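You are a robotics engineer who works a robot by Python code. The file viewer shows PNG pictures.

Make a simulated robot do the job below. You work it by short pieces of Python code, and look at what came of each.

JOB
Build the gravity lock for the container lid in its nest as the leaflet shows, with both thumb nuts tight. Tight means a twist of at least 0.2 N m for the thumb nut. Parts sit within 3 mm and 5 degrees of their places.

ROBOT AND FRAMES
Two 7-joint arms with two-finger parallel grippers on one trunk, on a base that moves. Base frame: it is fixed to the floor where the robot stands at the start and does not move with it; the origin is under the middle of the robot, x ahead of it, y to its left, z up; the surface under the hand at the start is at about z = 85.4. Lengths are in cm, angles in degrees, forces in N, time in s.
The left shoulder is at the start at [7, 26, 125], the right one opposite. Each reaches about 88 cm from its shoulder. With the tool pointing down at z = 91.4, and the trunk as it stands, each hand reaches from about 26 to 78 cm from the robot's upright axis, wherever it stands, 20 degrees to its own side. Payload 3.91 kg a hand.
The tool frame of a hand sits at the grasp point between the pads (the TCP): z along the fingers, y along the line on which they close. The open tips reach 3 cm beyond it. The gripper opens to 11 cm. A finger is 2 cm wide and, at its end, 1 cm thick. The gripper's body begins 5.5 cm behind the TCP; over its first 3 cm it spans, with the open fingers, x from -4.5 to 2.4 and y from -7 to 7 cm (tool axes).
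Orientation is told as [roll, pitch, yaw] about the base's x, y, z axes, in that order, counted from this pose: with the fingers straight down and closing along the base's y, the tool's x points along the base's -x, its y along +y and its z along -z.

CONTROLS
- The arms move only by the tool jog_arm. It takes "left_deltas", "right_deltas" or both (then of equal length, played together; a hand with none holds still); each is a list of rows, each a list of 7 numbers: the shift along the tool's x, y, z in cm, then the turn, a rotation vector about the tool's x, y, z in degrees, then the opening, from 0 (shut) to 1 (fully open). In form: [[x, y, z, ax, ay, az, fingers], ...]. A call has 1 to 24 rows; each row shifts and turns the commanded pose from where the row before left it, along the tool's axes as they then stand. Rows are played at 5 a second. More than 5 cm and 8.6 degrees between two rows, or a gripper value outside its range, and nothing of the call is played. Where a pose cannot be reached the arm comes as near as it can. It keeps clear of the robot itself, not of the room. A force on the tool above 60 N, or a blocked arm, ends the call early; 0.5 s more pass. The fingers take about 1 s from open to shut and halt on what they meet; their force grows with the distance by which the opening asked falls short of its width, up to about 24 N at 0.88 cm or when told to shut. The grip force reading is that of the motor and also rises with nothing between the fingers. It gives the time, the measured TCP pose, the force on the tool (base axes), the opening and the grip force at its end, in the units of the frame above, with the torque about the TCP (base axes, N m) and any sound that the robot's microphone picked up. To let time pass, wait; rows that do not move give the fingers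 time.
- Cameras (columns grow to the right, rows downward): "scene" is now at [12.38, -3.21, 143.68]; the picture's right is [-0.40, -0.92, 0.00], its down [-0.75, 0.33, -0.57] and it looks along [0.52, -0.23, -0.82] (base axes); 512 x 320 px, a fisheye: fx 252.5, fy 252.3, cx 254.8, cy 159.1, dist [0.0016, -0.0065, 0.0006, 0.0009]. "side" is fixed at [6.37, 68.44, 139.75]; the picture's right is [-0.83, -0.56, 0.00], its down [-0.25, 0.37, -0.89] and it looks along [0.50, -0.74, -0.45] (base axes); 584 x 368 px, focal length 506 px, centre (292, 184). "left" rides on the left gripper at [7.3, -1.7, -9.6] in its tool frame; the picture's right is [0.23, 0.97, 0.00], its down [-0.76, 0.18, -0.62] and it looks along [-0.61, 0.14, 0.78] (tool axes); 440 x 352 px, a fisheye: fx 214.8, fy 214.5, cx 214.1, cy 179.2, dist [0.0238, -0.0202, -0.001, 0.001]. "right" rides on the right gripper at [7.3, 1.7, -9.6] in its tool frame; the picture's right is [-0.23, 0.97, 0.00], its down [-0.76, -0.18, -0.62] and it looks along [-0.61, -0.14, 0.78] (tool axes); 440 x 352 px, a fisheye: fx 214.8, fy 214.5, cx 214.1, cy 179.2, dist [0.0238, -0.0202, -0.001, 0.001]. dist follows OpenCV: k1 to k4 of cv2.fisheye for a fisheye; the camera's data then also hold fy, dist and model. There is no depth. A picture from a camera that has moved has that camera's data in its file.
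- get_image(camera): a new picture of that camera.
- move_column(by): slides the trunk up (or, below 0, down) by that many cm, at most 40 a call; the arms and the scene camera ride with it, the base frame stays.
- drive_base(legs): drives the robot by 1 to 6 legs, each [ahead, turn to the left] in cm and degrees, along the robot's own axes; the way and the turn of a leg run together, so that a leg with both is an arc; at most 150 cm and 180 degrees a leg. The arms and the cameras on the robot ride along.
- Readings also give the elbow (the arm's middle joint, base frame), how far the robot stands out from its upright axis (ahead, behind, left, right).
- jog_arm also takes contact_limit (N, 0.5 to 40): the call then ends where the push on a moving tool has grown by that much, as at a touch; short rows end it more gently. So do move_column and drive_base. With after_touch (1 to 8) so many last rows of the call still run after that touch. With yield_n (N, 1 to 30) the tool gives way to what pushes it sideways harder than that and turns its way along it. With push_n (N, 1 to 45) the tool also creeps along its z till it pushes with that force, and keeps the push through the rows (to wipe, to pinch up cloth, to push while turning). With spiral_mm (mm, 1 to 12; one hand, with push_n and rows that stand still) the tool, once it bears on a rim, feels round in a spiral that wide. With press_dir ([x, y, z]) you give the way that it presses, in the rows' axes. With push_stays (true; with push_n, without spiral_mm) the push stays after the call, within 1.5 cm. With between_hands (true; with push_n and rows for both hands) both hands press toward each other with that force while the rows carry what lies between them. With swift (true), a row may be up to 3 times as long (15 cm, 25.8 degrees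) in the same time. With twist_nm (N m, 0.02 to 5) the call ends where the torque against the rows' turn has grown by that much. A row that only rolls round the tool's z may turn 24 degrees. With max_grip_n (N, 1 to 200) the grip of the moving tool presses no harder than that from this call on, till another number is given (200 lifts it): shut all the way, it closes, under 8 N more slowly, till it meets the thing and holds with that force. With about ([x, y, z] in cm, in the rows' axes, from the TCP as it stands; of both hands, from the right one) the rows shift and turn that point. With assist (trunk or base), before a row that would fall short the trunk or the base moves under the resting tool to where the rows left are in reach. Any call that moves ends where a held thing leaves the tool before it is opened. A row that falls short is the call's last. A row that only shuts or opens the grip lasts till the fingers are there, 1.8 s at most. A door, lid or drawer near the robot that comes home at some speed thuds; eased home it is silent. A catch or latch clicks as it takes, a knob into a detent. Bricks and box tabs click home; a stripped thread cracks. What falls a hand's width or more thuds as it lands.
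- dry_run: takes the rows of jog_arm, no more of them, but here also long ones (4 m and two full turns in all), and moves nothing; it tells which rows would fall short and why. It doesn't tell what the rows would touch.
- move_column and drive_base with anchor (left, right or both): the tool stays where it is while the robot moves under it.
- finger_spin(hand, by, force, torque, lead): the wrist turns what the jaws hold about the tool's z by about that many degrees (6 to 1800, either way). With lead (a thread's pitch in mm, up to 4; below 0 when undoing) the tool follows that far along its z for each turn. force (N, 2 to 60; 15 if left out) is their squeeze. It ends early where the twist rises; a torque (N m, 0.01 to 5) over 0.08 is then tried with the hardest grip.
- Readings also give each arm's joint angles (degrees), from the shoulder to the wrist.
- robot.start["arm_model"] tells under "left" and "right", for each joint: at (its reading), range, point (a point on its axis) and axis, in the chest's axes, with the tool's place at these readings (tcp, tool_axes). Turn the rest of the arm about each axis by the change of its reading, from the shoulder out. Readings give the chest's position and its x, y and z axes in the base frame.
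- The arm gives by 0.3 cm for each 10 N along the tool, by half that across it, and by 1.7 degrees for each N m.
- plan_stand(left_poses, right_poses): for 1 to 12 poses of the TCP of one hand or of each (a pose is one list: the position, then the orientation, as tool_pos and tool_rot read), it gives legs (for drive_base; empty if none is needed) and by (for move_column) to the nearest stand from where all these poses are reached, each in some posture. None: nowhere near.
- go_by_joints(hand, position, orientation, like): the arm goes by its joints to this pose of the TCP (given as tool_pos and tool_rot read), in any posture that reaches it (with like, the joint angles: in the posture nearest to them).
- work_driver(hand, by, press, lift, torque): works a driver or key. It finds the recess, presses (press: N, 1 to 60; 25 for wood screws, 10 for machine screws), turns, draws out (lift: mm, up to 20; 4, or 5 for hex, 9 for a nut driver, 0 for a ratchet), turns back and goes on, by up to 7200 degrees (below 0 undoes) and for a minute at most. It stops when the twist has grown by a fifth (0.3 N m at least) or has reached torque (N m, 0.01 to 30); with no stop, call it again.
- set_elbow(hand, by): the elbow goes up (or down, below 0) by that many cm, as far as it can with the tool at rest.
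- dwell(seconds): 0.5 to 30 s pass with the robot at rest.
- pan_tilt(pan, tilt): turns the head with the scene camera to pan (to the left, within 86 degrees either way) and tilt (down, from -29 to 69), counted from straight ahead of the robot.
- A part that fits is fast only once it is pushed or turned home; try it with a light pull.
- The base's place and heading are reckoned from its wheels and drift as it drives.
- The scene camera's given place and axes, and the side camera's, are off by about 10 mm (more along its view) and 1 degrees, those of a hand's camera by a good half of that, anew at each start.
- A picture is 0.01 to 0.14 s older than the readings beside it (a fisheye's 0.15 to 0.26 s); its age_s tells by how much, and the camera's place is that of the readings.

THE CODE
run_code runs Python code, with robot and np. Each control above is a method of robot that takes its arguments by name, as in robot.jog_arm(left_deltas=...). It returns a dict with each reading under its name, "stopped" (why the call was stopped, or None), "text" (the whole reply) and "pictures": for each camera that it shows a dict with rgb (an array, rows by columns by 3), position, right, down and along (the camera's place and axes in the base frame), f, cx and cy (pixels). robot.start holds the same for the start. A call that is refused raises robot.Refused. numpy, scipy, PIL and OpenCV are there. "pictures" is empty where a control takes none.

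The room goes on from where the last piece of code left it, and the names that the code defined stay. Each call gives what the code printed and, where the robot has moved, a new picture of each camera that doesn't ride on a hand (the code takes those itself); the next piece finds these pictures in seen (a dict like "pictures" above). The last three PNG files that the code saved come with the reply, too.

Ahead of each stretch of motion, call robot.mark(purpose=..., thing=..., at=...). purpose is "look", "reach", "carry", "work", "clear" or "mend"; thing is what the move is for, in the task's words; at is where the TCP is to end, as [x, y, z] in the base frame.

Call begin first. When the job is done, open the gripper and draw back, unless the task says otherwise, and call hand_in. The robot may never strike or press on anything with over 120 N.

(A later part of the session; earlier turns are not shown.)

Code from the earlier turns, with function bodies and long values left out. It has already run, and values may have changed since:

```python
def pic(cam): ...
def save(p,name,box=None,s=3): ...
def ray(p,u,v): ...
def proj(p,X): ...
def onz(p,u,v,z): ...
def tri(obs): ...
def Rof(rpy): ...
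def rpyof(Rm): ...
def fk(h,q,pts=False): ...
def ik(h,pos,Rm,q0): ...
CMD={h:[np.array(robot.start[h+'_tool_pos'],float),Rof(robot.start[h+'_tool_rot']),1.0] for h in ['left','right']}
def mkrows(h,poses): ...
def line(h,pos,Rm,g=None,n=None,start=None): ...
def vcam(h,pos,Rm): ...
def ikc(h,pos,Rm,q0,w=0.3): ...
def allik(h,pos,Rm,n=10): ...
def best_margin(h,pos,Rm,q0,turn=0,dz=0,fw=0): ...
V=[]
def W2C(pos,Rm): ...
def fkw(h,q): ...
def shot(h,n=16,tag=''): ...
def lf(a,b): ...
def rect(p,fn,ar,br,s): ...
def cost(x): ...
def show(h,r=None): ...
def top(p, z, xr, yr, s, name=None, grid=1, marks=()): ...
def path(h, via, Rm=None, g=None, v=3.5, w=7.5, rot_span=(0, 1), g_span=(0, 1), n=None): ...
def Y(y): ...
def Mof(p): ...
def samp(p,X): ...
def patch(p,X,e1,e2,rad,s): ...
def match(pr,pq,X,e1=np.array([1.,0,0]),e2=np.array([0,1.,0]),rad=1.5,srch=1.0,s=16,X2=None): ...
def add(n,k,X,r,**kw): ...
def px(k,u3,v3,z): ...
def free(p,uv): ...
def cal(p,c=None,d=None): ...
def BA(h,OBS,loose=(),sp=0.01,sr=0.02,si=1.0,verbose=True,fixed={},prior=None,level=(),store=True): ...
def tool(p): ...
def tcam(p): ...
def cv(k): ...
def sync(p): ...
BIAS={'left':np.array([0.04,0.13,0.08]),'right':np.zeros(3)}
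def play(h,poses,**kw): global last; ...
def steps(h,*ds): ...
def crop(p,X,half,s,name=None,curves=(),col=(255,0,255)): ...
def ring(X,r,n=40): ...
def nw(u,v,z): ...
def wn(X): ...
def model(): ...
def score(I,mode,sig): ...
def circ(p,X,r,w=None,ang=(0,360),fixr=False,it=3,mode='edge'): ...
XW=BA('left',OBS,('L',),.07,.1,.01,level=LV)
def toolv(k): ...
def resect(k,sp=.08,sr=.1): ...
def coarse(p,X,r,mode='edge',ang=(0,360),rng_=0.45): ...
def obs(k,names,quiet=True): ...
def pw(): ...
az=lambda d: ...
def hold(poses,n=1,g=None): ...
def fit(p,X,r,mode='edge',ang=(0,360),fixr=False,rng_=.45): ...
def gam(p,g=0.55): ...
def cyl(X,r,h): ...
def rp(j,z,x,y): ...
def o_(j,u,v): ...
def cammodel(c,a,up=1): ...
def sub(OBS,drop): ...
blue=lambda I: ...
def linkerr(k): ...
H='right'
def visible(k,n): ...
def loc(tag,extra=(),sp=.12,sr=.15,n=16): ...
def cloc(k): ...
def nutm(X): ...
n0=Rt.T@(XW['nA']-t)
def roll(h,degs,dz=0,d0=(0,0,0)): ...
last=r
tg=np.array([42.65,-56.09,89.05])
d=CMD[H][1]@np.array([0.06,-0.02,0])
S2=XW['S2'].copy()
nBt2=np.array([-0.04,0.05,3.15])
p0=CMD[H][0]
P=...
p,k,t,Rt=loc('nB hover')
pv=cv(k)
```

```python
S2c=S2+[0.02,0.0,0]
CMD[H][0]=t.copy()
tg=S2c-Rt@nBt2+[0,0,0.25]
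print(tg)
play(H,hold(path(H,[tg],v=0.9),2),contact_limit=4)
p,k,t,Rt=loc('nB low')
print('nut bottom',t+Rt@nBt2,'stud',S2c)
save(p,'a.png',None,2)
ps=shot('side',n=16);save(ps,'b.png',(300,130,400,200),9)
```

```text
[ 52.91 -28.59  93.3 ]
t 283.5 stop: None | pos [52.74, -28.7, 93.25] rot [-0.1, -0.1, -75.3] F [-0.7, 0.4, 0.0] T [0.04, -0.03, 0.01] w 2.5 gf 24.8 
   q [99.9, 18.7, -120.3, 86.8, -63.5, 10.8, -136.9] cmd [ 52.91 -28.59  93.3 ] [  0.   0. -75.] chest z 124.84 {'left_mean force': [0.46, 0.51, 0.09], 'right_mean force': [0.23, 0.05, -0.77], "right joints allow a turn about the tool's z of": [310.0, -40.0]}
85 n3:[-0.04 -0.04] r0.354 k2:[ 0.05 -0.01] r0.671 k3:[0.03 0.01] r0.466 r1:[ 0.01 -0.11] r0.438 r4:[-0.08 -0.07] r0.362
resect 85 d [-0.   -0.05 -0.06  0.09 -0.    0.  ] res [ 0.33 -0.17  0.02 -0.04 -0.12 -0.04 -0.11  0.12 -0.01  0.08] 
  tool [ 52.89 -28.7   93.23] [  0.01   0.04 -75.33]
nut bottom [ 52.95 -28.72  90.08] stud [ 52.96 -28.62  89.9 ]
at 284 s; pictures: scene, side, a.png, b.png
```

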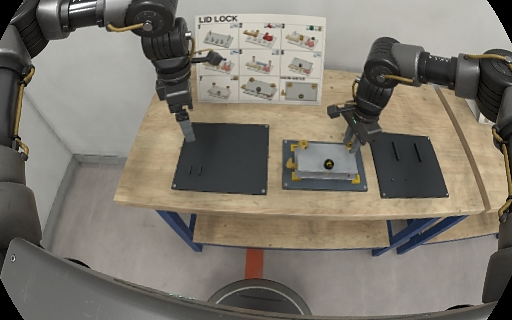

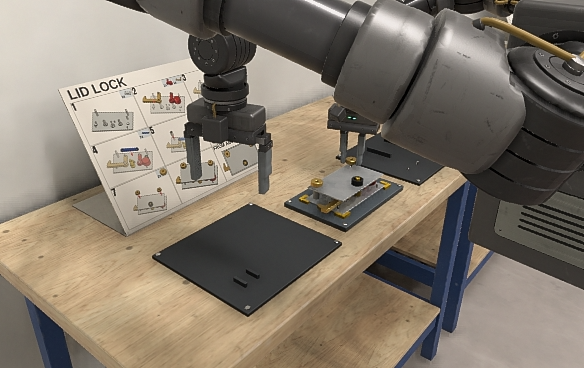

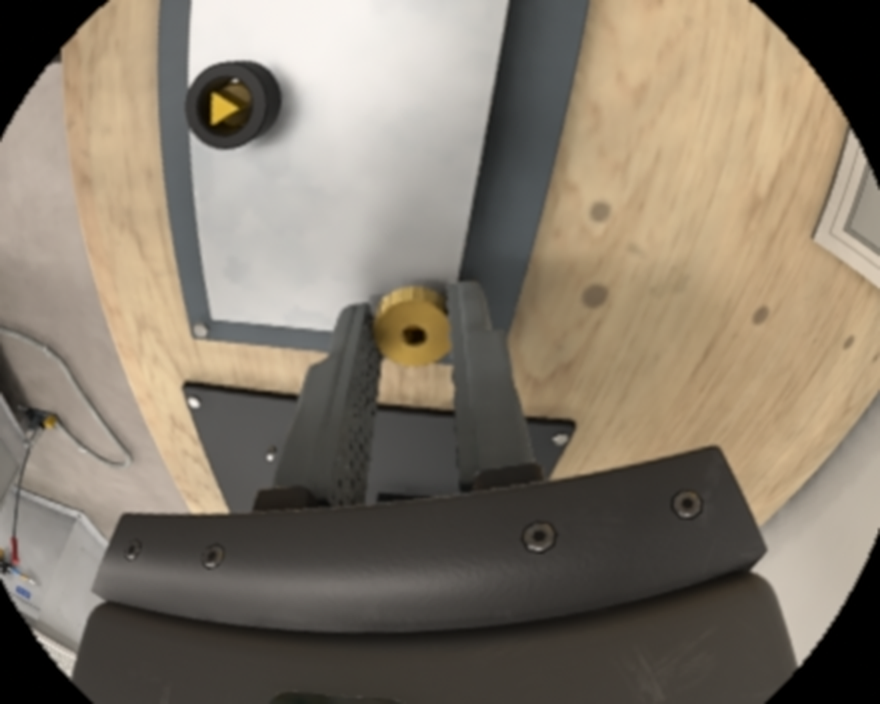

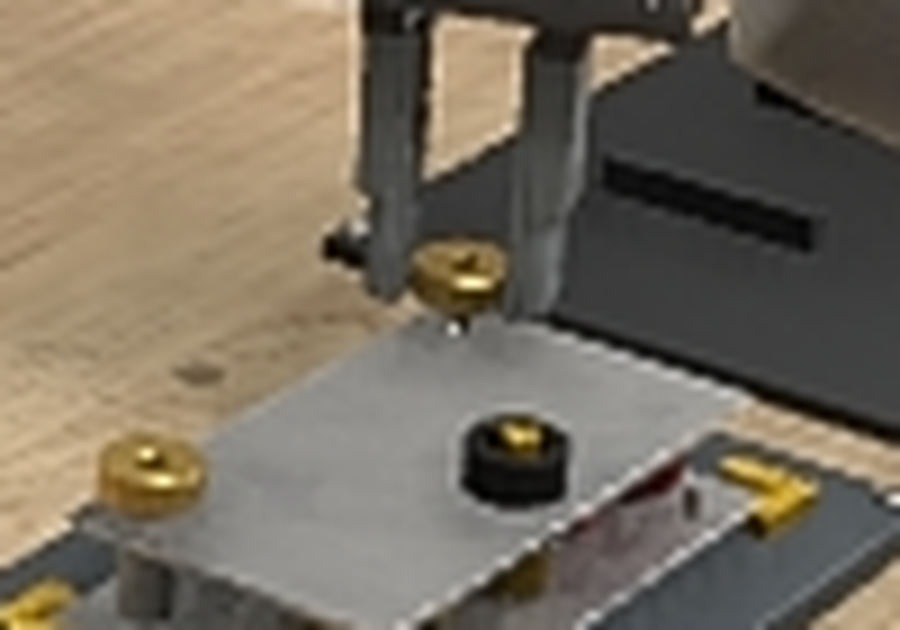

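```python
CMD[H][0]=t.copy()
play(H,steps(H,(0.01,0.09,-0.03),*[(0,0,-0.07)]*7),contact_limit=4)
p,k,t,Rt=loc('nB on')
print('nut bottom',t+Rt@nBt2,'stud',S2c)
save(p,'a.png',(130,100,290,230),6)
```

```text
t 284.7 stop: stopped in row 3 (right hand): the force on the tool changed by as much as was asked; the commanded pose now lies on the row's line, as far along as the tool got | pos [52.88, -28.56, 93.23] rot [-0.2, -0.1, -75.3] F [-1.1, 0.5, -2.8] T [-0.04, 0.0, -0.04] w 2.5 gf 24.1 
   q [99.8, 18.6, -120.3, 86.7, -63.5, 10.8, -136.8] cmd [ 52.88 -28.56  93.13] [  0.   0. -75.] chest z 124.83 {"right joints allow a turn about the tool's z of": [310.0, -40.0], 'stopped in row 3 (right hand)': "the force on the tool changed by as much as was asked; the commanded pose now lies on the row's line, as far along as the tool got"}
86 n3:[ 0.   -0.07] r0.365 k2:[ 0.14 -0.04] r0.668 k3:[ 0.12 -0.02] r0.463 r1:[ 0.13 -0.18] r0.414 r4:[-0.06 -0.16] r0.366
resect 86 d [-0.08 -0.06 -0.1   0.14 -0.01 -0.  ] res [ 0.25 -0.14  0.04 -0.11 -0.12  0.03 -0.12  0.13  0.    0.04] 
  tool [ 52.92 -28.66  93.16] [ -0.11   0.02 -75.41]
nut bottom [ 52.97 -28.68  90.01] stud [ 52.96 -28.62  89.9 ]
at 285 s; pictures: scene, side, a.png
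```

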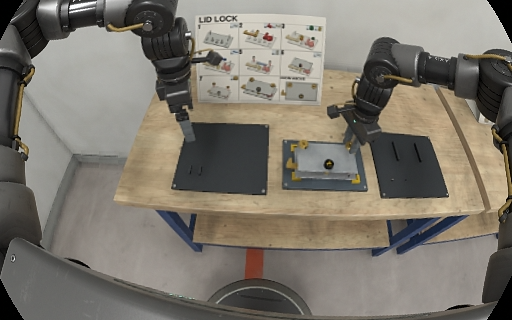

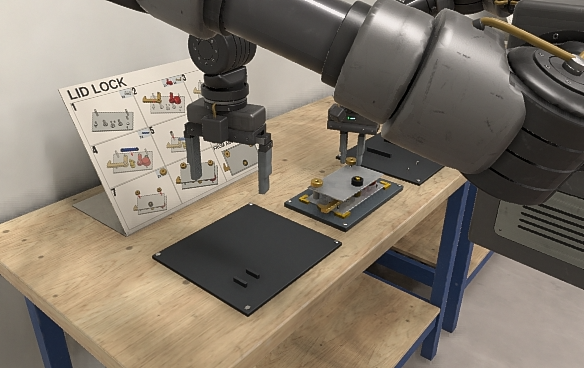

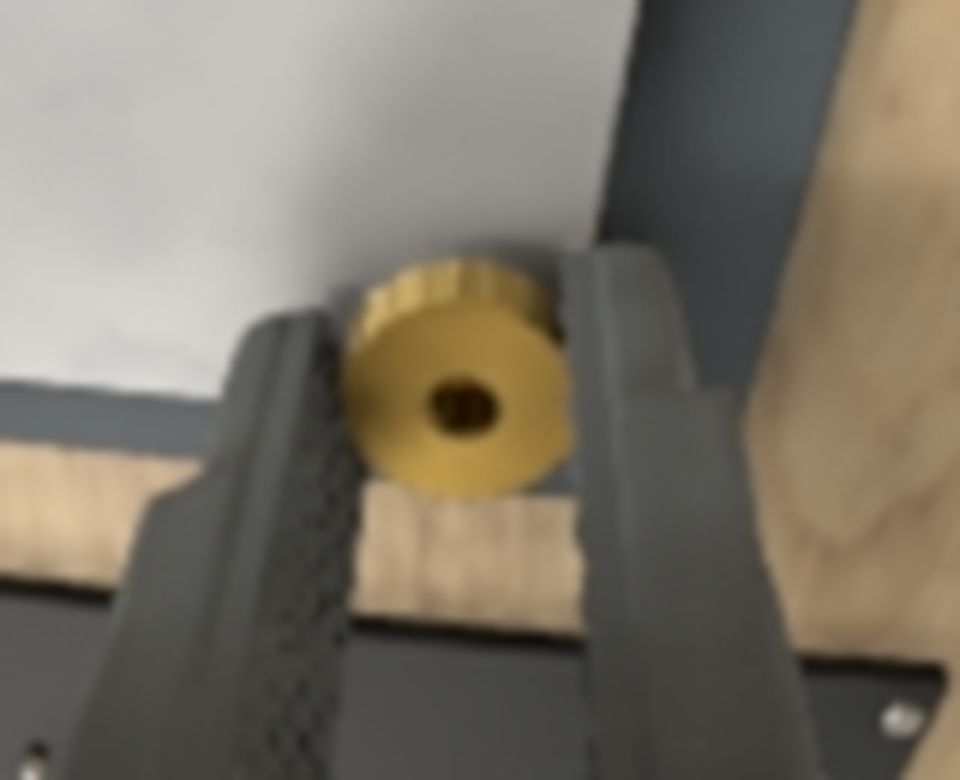

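```python
robot.mark(purpose="work",thing="second thumb nut",at=[52.9,-28.6,92.65])
play(H,roll(H,[10]+[20]*13+[10,0,0]),push_n=4,twist_nm=0.2)
print(last['text'])
p,k,t,Rt=loc('nB turned')
print('nut bottom',t+Rt@nBt2,'stud',S2c)
save(p,'a.png',None,2)
```

```text
t 288.2 stop: None | pos [52.95, -28.78, 93.1] rot [-0.3, 0.2, 4.8] F [-1.4, -2.1, 3.2] T [0.04, 0.02, 0.0] w 2.5 gf 24.5 
   q [86.2, 21.8, -93.5, 81.2, -85.0, -2.7, 134.2] cmd [ 52.95 -28.78  93.  ] [0. 0. 5.] chest z 124.84 {'left_mean force': [0.07, 0.4, -0.03], 'right_mean force': [-0.4, -1.87, 3.82], "right joints allow a turn about the tool's z of": [30.0, -320.0]}
t: 288.2
left_tool_pos: [53.64, 12.98, 105.11]
left_tool_rot: [0.0, 0.0, 101.7]
left_force: [0.5, 0.8, 0.4]
left_mean force: [0.07, 0.4, -0.03]
left_ft_torque: [-0.01, -0.01, -0.01]
left_grip_width: 11.0
left_grasp_force: 0.0
left_joint angles: [114.1, 29.9, -114.3, 109.2, -72.1, 15.7, -80.7]
left_elbow: [45.9, 34.81, 137.66]
right_tool_pos: [52.95, -28.78, 93.1]
right_tool_rot: [-0.3, 0.2, 4.8]
right_force: [-1.4, -2.1, 3.2]
right_mean force: [-0.4, -1.87, 3.82]
right_ft_torque: [0.04, 0.02, 0.0]
right_grip_width: 2.5
right_grasp_force: 24.5
right_joint angles: [86.2, 21.8, -93.5, 81.2, -85.0, -2.7, 134.2]
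right_elbow: [35.89, -44.35, 122.1]
right joints allow a turn about the tool's z of: [30.0, -320.0]
trunk travel left (down, up): [-75.8, 18.2]
robot x, y, heading: [0.0, 0.19, -10.3]
stands out: [63.2, 28.4, 49.8, 44.3]
chest position: [-0.02, -0.1, 124.84]
chest axes: [[0.984, -0.1781, 0.0001], [0.1781, 0.984, 0.0002], [-0.0002, -0.0002, 1.0]]
head pan, tilt: [8.1, 55.0]
87 n1:[-0.62  0.29] r0.402 k2:[ 0.04 -0.1 ] r0.666 r1:[-0.14 -0.15] r0.378
resect 87 d [ 0.6   0.17 -0.28  0.03  0.04 -0.83] res [-0.14  0.19 -0.11  0.18  0.27 -2.08] 
  tool [ 53.46 -28.59  92.84] [-0.13  0.35  4.02]
nut bottom [ 53.48 -28.54  89.69] stud [ 52.96 -28.62  89.9 ]
at 288 s; pictures: scene, side, a.png
```

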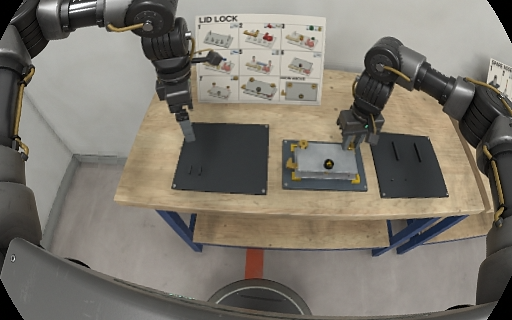

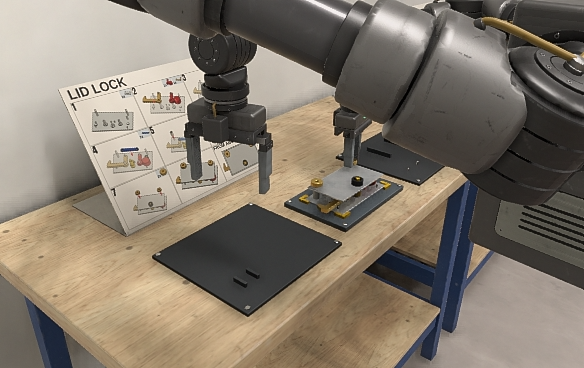

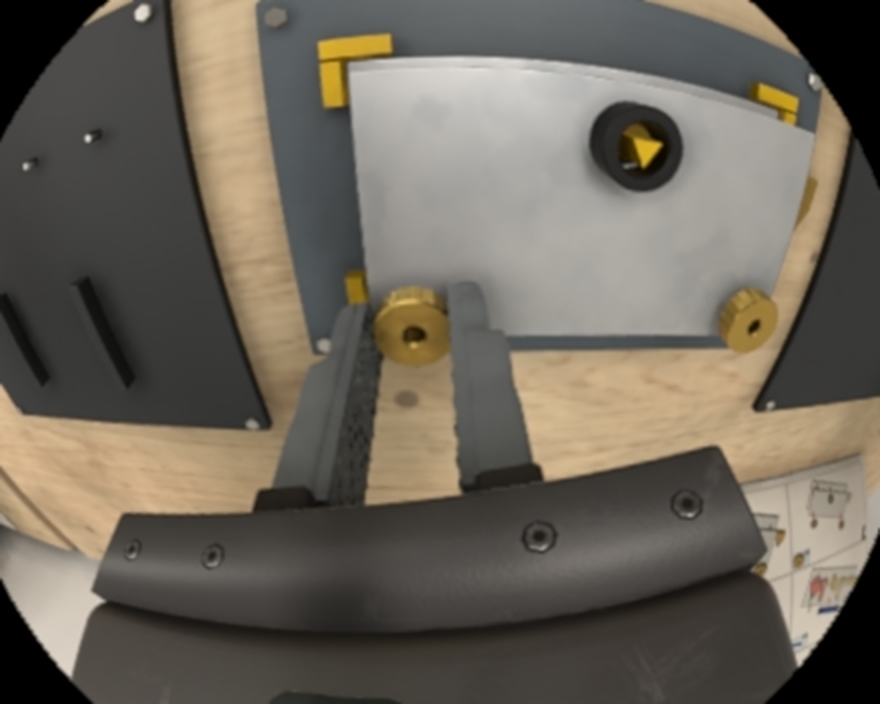

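```python
play(H,steps(H,(0,0.02,0.1),(0,0,0.1),(0,0,0.08),(0,0,0),(0,0,0),(0,0,0)))
```

```text
t 289.5 stop: None | pos [52.97, -28.76, 93.11] rot [-0.1, 0.3, 4.9] F [0.5, -3.0, -1.1] T [0.02, -0.01, -0.04] w 2.5 gf 23.9 
   q [89.1, 21.6, -98.8, 82.5, -81.2, 0.4, 135.7] cmd [ 52.95 -28.76  93.28] [0. 0. 5.] chest z 124.67 {'left_mean force': [0.15, 0.11, 0.3], 'right_mean force': [-0.23, -2.17, -1.1], "right joints allow a turn about the tool's z of": [30.0, -320.0]}
at 290 s; pictures: scene, side
```

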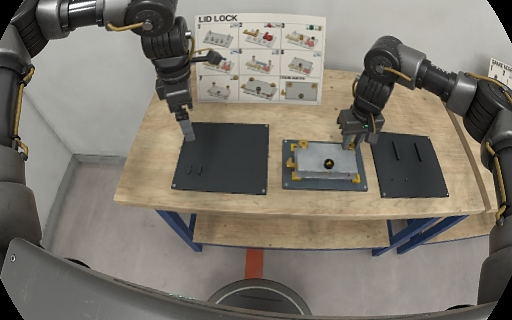

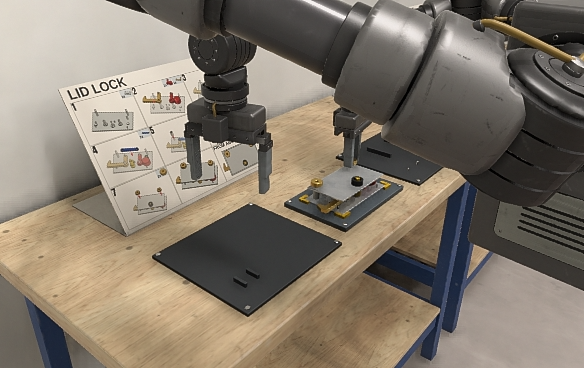

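```python
play(H,steps(H,(0,-0.03,0.12),(0,0,0),(0,0,0),(0,0,0)))
```

```text
t 290.4 stop: None | pos [52.97, -28.76, 93.11] rot [-0.1, 0.3, 5.0] F [-1.5, -2.1, -3.7] T [-0.04, 0.04, -0.04] w 2.5 gf 23.5 
   q [89.6, 21.6, -99.7, 82.7, -80.5, 0.9, 136.0] cmd [ 52.95 -28.79  93.4 ] [0. 0. 5.] chest z 124.67 {'left_mean force': [0.03, -0.53, -0.07], 'right_mean force': [-0.71, -2.62, -4.15], "right joints allow a turn about the tool's z of": [30.0, -320.0]}
at 290 s; pictures: scene, side
```

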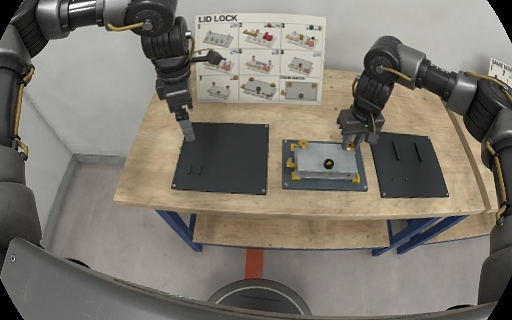

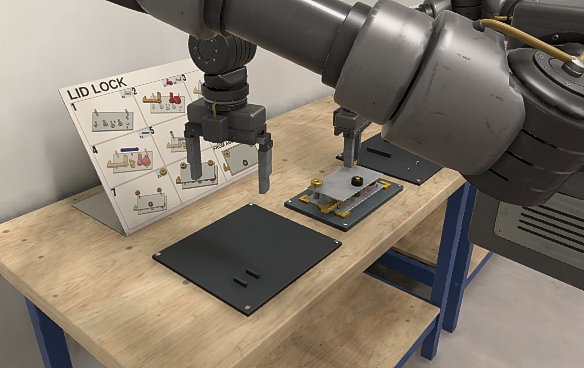

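```python
play(H,steps(H,(0,-0.04,-0.13)))
last=robot.finger_spin(hand='right',by=1800,force=15,torque=0.35,lead=1.0)
print(last['text'])
CMD[H]=[np.array(last[H+'_tool_pos'])-BIAS[H],Rof(last[H+'_tool_rot']),last[H+'_grip_width']/11]
p=shot(H,16,tag='nB spun');save(p,'a.png',None,2)
```

```text
t 291.1 stop: None | pos [52.97, -28.76, 93.11] rot [-0.1, 0.3, 5.0] F [-2.0, 0.0, -2.2] T [-0.03, 0.0, 0.01] w 2.5 gf 23.9 
   q [90.4, 21.4, -102.3, 82.8, -78.3, 2.0, 136.3] cmd [ 52.95 -28.83  93.27] [0. 0. 5.] chest z 124.96 {"right joints allow a turn about the tool's z of": [30.0, -320.0]}
t: 347.3
left_tool_pos: [53.68, 13.0, 105.06]
left_tool_rot: [0.0, 0.0, 101.7]
left_force: [-0.5, 0.1, 0.7]
left_mean force: [0.23, 0.1, -0.43]
left_ft_torque: [0.03, -0.02, -0.02]
left_grip_width: 11.0
left_grasp_force: 0.1
left_joint angles: [113.6, 29.9, -114.4, 109.2, -71.8, 15.2, -80.7]
left_elbow: [45.66, 34.69, 137.65]
right_tool_pos: [52.83, -28.74, 92.67]
right_tool_rot: [0.6, 0.2, -5.3]
right_force: [-0.4, -0.1, -0.1]
right_mean force: [0.1, 0.06, -0.24]
right_ft_torque: [0.0, -0.01, -0.02]
right_grip_width: 3.93
right_grasp_force: 0.0
right_joint angles: [85.2, 22.3, -93.4, 80.9, -83.7, -3.2, 143.6]
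right_elbow: [35.69, -44.74, 121.77]
trunk travel left (down, up): [-76.0, 18.0]
robot x, y, heading: [0.0, 0.19, -10.3]
stands out: [63.3, 28.4, 49.9, 44.6]
chest position: [-0.0, -0.08, 125.21]
chest axes: [[0.984, -0.1782, -0.0003], [0.1782, 0.984, 0.0], [0.0003, 0.0, 1.0]]
head pan, tilt: [8.1, 55.0]
fingers rolled: 1450.0
strokes: 9
at 347 s; pictures: scene, side, a.png
```

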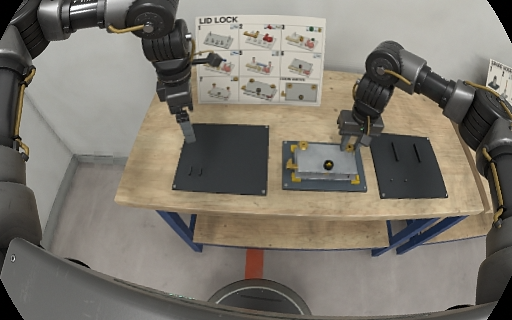

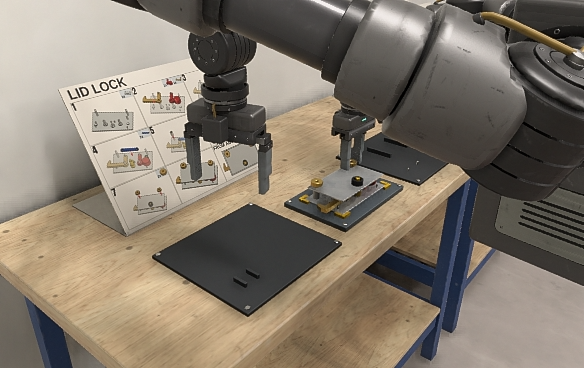

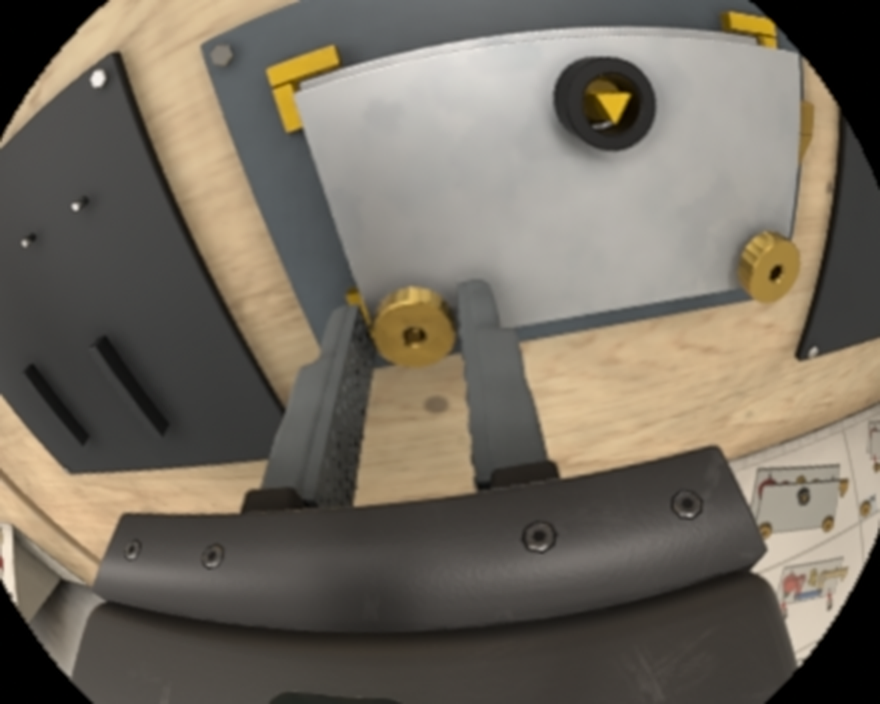

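```python
last=robot.finger_spin(hand='right',by=1800,force=15,torque=0.35,lead=1.0)
print(last['text'])
CMD[H]=[np.array(last[H+'_tool_pos'])-BIAS[H],Rof(last[H+'_tool_rot']),last[H+'_grip_width']/11]
p,k,t,Rt=loc('nB tight');save(p,'a.png',None,2)
pv=cv(k)
for z in (90.3,90.43,90.55,90.7):
    print(z,fit(pv,np.array([S2[0],S2[1],z]),1.3,'down'))
X=np.array([S2[0],S2[1],90.43])
crop(pv,X,35,14,'b.png',curves=[ring(X,1.3),ring(X-[0,0,1.1],1.3),ring(X,0.3)])
```

```text
t: 368.3
left_tool_pos: [53.68, 13.0, 105.09]
left_tool_rot: [0.0, 0.0, 101.7]
left_force: [-1.1, 0.3, 0.4]
left_mean force: [0.07, 0.09, -0.14]
left_ft_torque: [0.01, 0.02, -0.03]
left_grip_width: 11.0
left_grasp_force: 0.0
left_joint angles: [113.6, 29.9, -114.4, 109.2, -71.9, 15.3, -80.7]
left_elbow: [45.66, 34.69, 137.65]
right_tool_pos: [52.99, -28.75, 92.68]
right_tool_rot: [0.2, -0.4, 103.7]
right_force: [-0.1, 0.0, -0.6]
right_mean force: [-0.12, 0.18, 0.16]
right_ft_torque: [-0.03, 0.0, 0.02]
right_grip_width: 3.72
right_grasp_force: 0.0
right_joint angles: [86.7, 21.9, -96.5, 80.9, -81.8, -1.3, 35.2]
right_elbow: [35.81, -44.43, 122.72]
trunk travel left (down, up): [-76.2, 17.8]
robot x, y, heading: [0.0, 0.19, -10.3]
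stands out: [63.4, 28.4, 49.9, 44.5]
chest position: [-0.02, -0.08, 125.21]
chest axes: [[0.984, -0.1782, -0.0002], [0.1782, 0.984, 0.0], [0.0002, 0.0, 1.0]]
head pan, tilt: [8.1, 55.0]
fingers rolled: 128.0
strokes: 4
stopped: the twist at the wrist rose to the torque asked for
89 n2:[-0.06  0.  ] r0.399 n3:[-0.07  0.06] r0.381 k2:[0.01 0.03] r0.676 k3:[0.01 0.05] r0.465 r4:[-0.08  0.05] r0.384
resect 89 d [ 0.11  0.02 -0.05 -0.11  0.16  0.17] res [-0.    0.04 -0.17  0.18  0.09 -0.08  0.11 -0.11  0.02 -0.04] 
  tool [ 53.09 -28.69  92.53] [  0.53  -0.38 103.51]
90.3 (array([ 53.01, -28.4 ,  90.3 ]), 1.444, 0.021)
90.43 (array([ 53.01, -28.51,  90.43]), 1.414, 0.009)
90.55 (array([ 53.01, -28.61,  90.55]), 1.385, 0.016)
90.7 (array([ 53.01, -28.72,  90.7 ]), 1.368, 0.016)
crop origin 173 132 scale 14
at 368 s; pictures: scene, side, a.png, b.png
```

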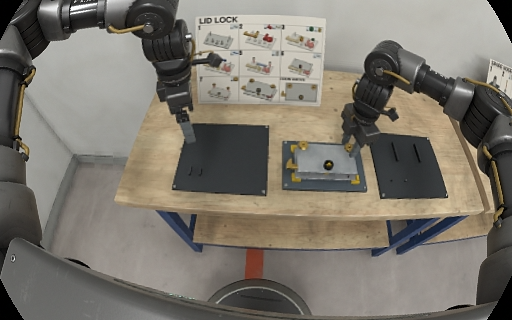

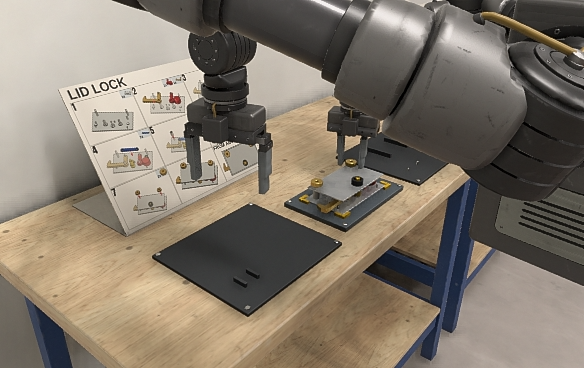

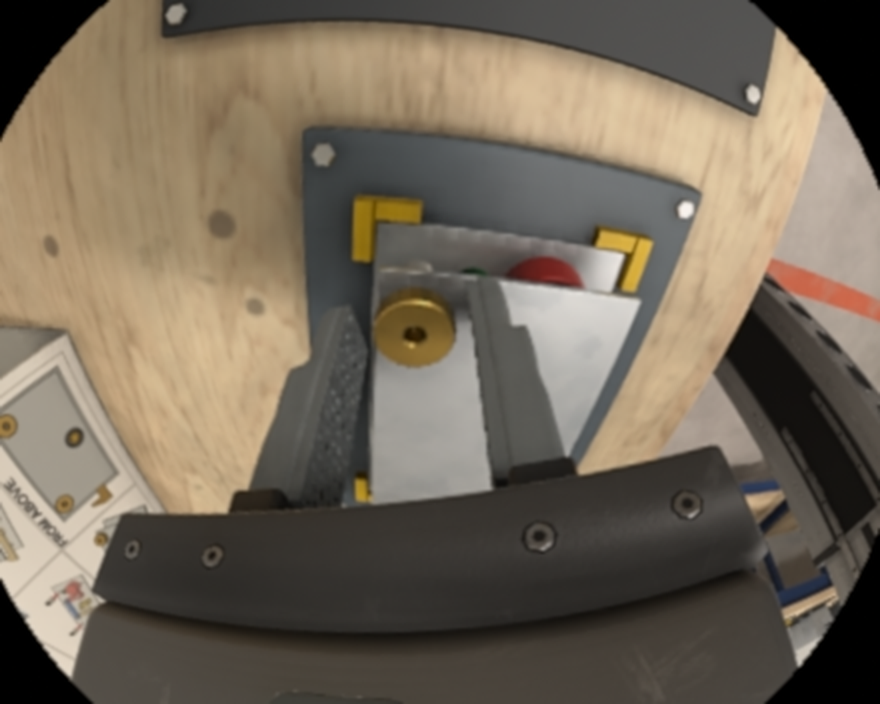

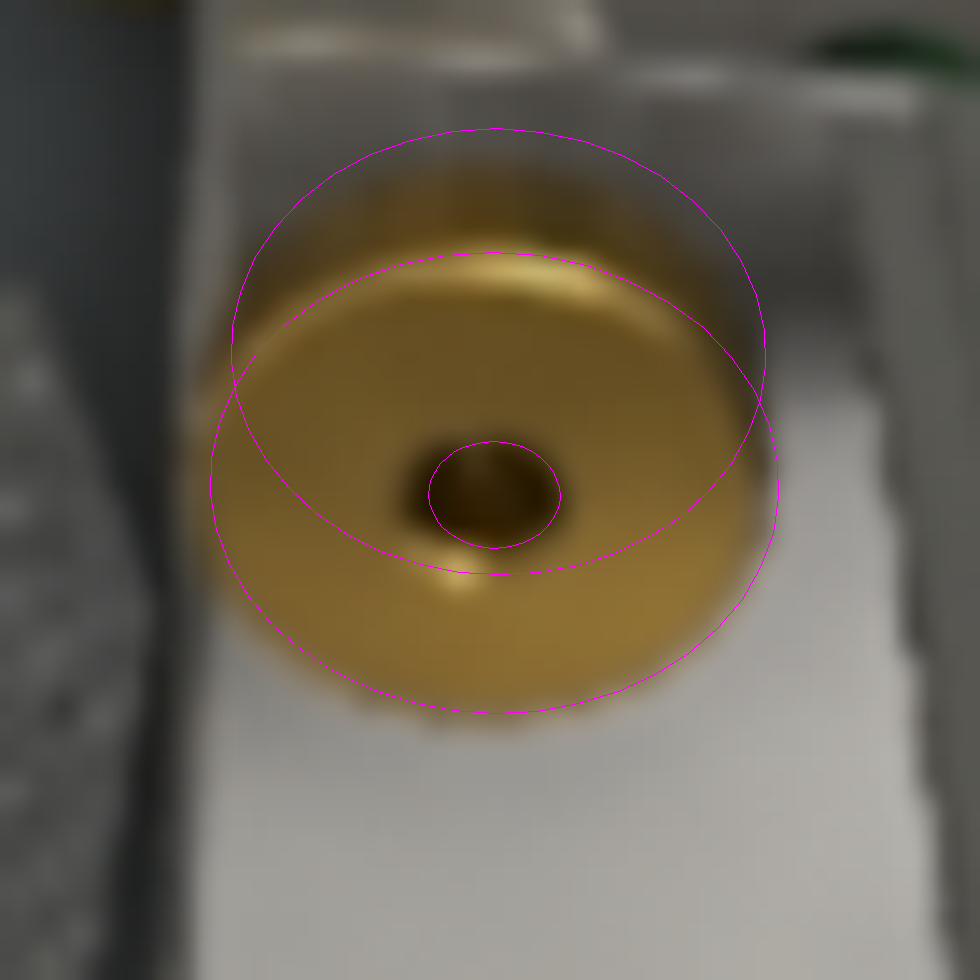

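```python
robot.mark(purpose="clear",thing="second thumb nut",at=[49,-37,105])
p0=CMD[H][0]
P=path(H,[[p0[0],p0[1],99],[49,-37,105]],Y(103.7),1.0,g_span=(0.25,1))
print(len(P),robot.dry_run(right_deltas=mkrows(H,P))['text'])
play(H,hold(P,2))
p,k,t,Rt=loc('final');pv=cv(k)
save(p,'a.png',(100,40,360,240),4)
ps=shot('side',n=24);save(ps,'b.png',(275,145,415,240),8)
pc=shot('scene',n=24);save(pc,'c.png',(270,125,380,200),9)
```

```text
6 every row is in reach
t 370.1 stop: None | pos [48.77, -36.95, 105.17] rot [-0.1, -0.2, 103.6] F [0.8, 0.1, -0.6] T [-0.03, 0.04, 0.0] w 10.98 gf 0.1 
   q [114.0, 32.9, -118.8, 98.5, -71.8, 17.6, 39.5] cmd [ 49. -37. 105.] [  0.    0.  103.7] chest z 125.26 {'left_mean force': [-0.22, 0.24, -0.3], 'right_mean force': [0.34, -0.36, -0.17], "right joints allow a turn about the tool's z of": [130.0, -220.0]}
90 n1:[ 0.47 -0.13] r0.254 BAD n2:[-0.2  -0.01] r0.422 n3:[-0.14  0.17] r0.383 n4:[-0.1  -0.05] r0.308 BAD k2:[-0.13  0.11] r0.655 k3:[-0.11  0.11] r0.443 r1:[-0.22  0.08] r0.437 r4:[-0.17  0.18] r0.417 b2:[-0.13  0.19] r0.39
resect 90 d [ 0.13 -0.04  0.05 -0.19 -0.12  0.15] res [-0.09  0.09  0.02 -0.17 -0.16  0.76  0.1  -0.06 -0.32 -0.08  0.16 -0.1   0.2  -0.02] 
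  tool [ 48.82 -37.13 105.12] [ -0.1   -0.04 103.55]
at 370 s; pictures: scene, side, a.png, b.png, c.png
```

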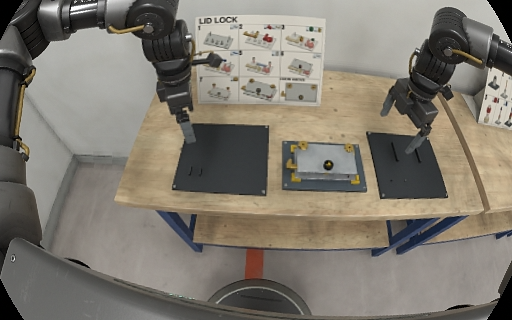

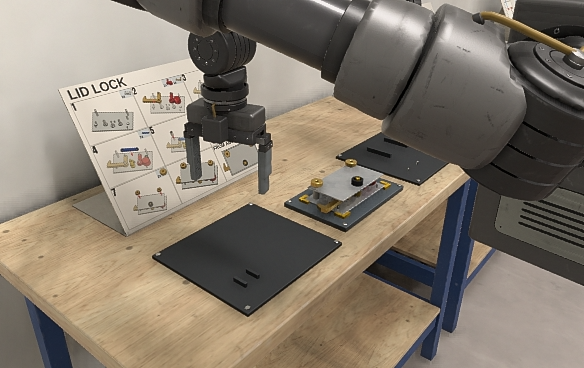

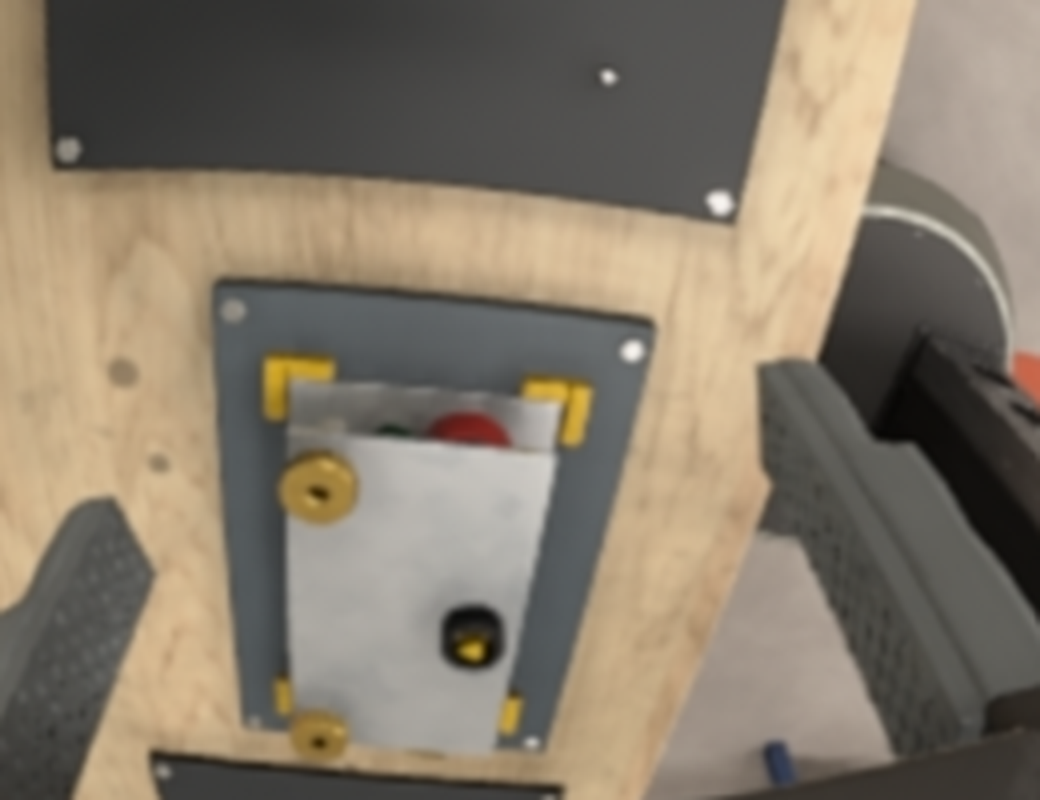

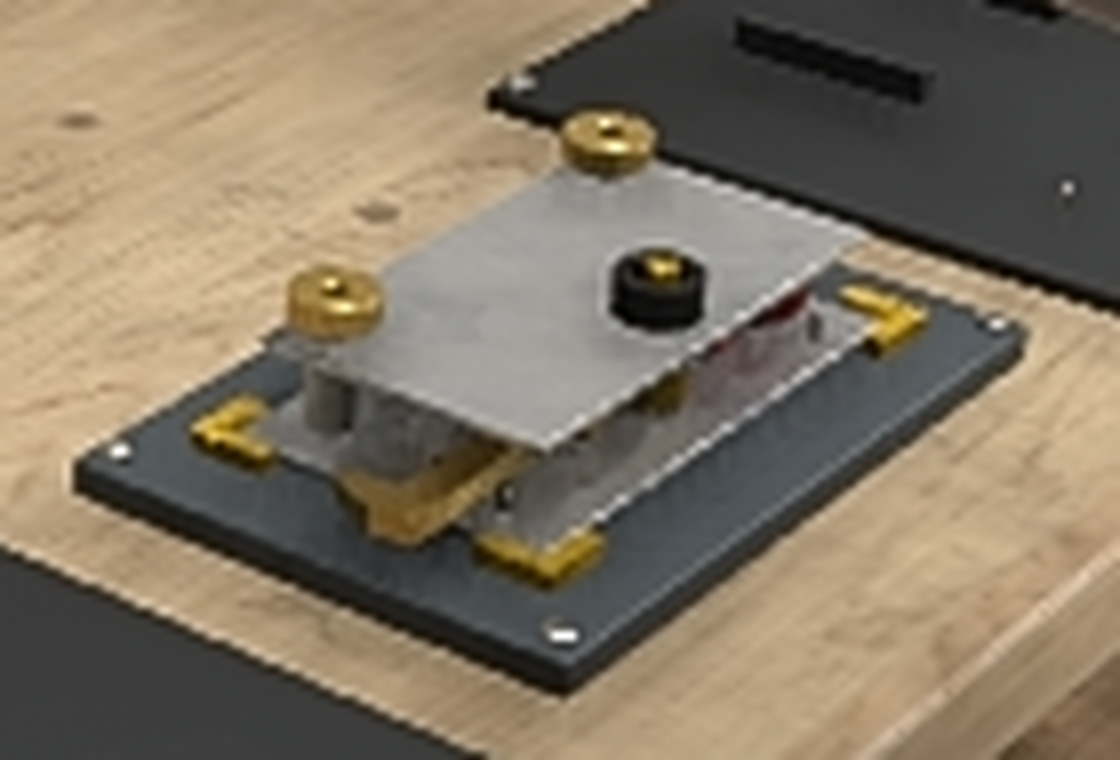

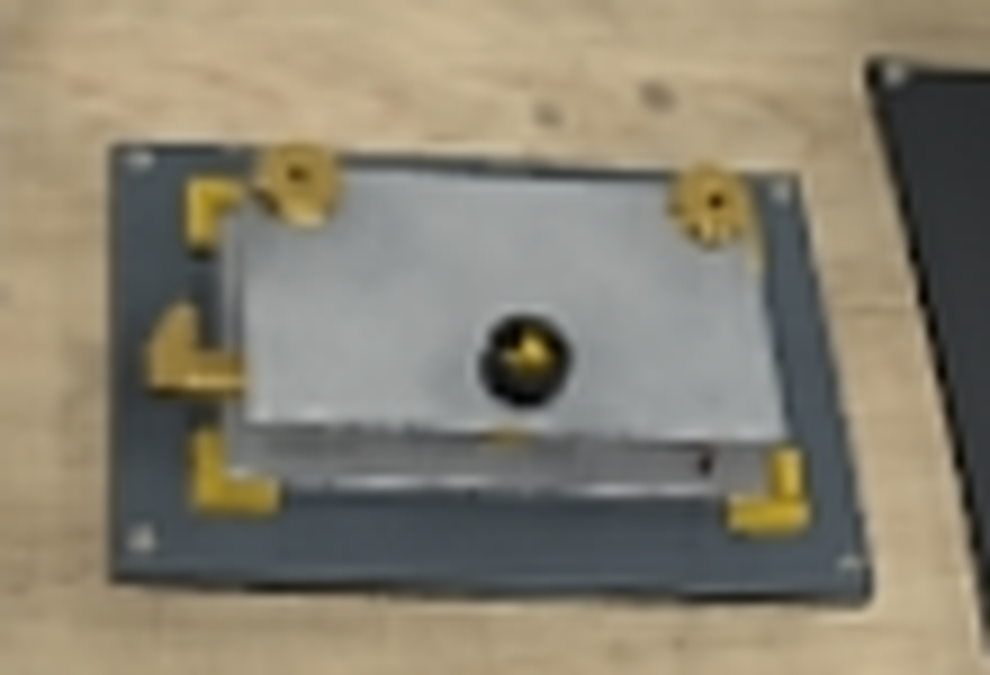

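```python
pl=shot('left',n=24);save(pl,'a.png',None,2.5)
save(pc,'b.png',(190,10,335,112),8)
save(ps,'c.png',(55,60,255,240),5)
```

```text
at 370 s; pictures: a.png, b.png, c.png
```

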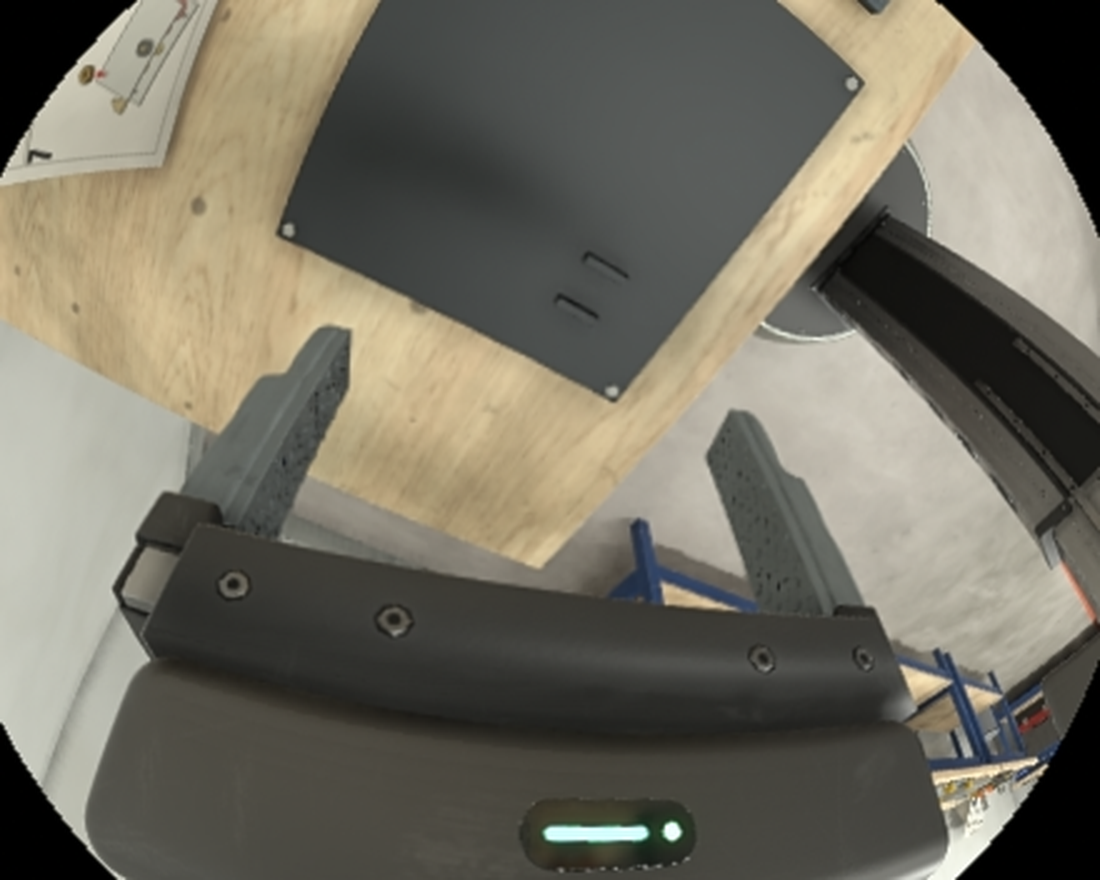

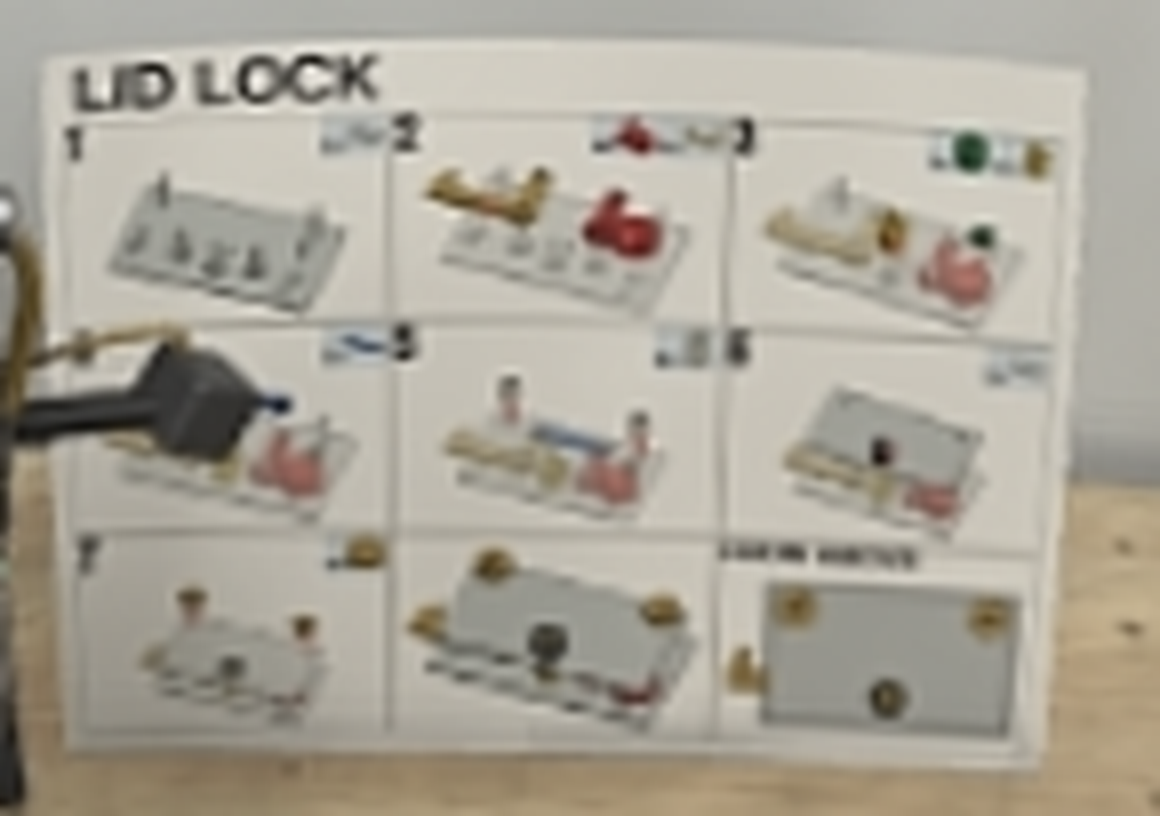

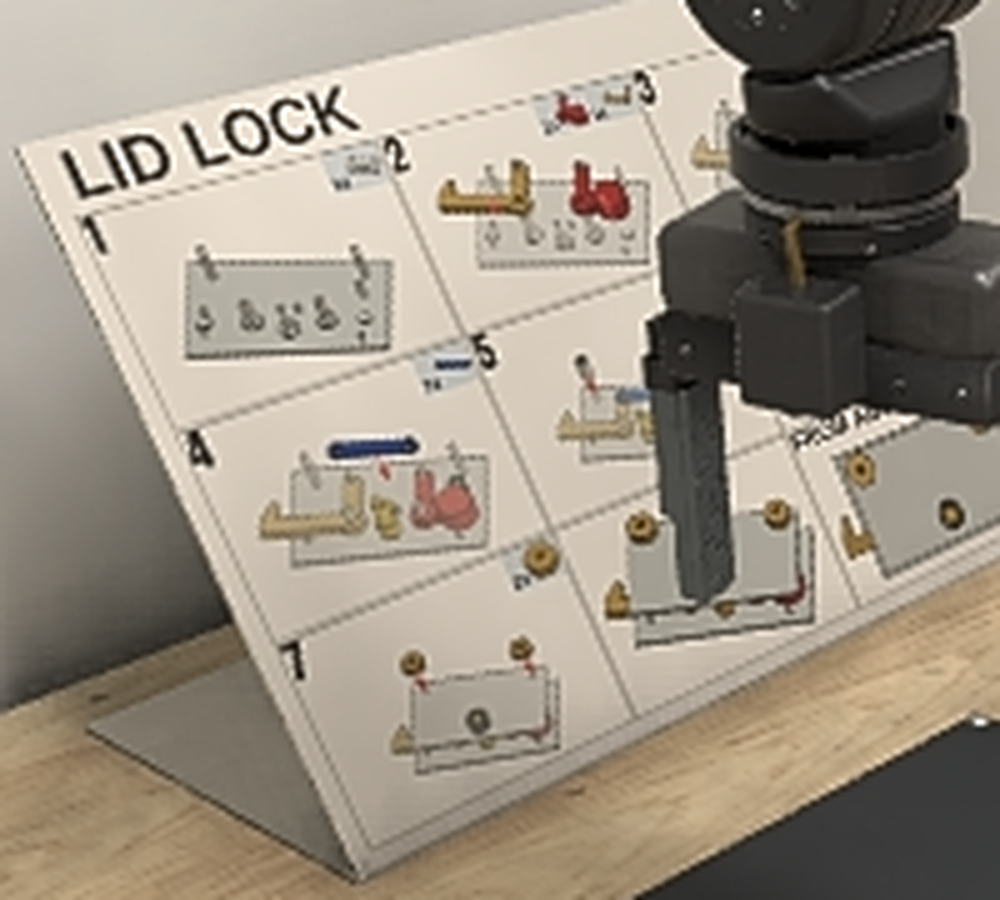

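Request:
hand_in()

```text
Handed in.
```

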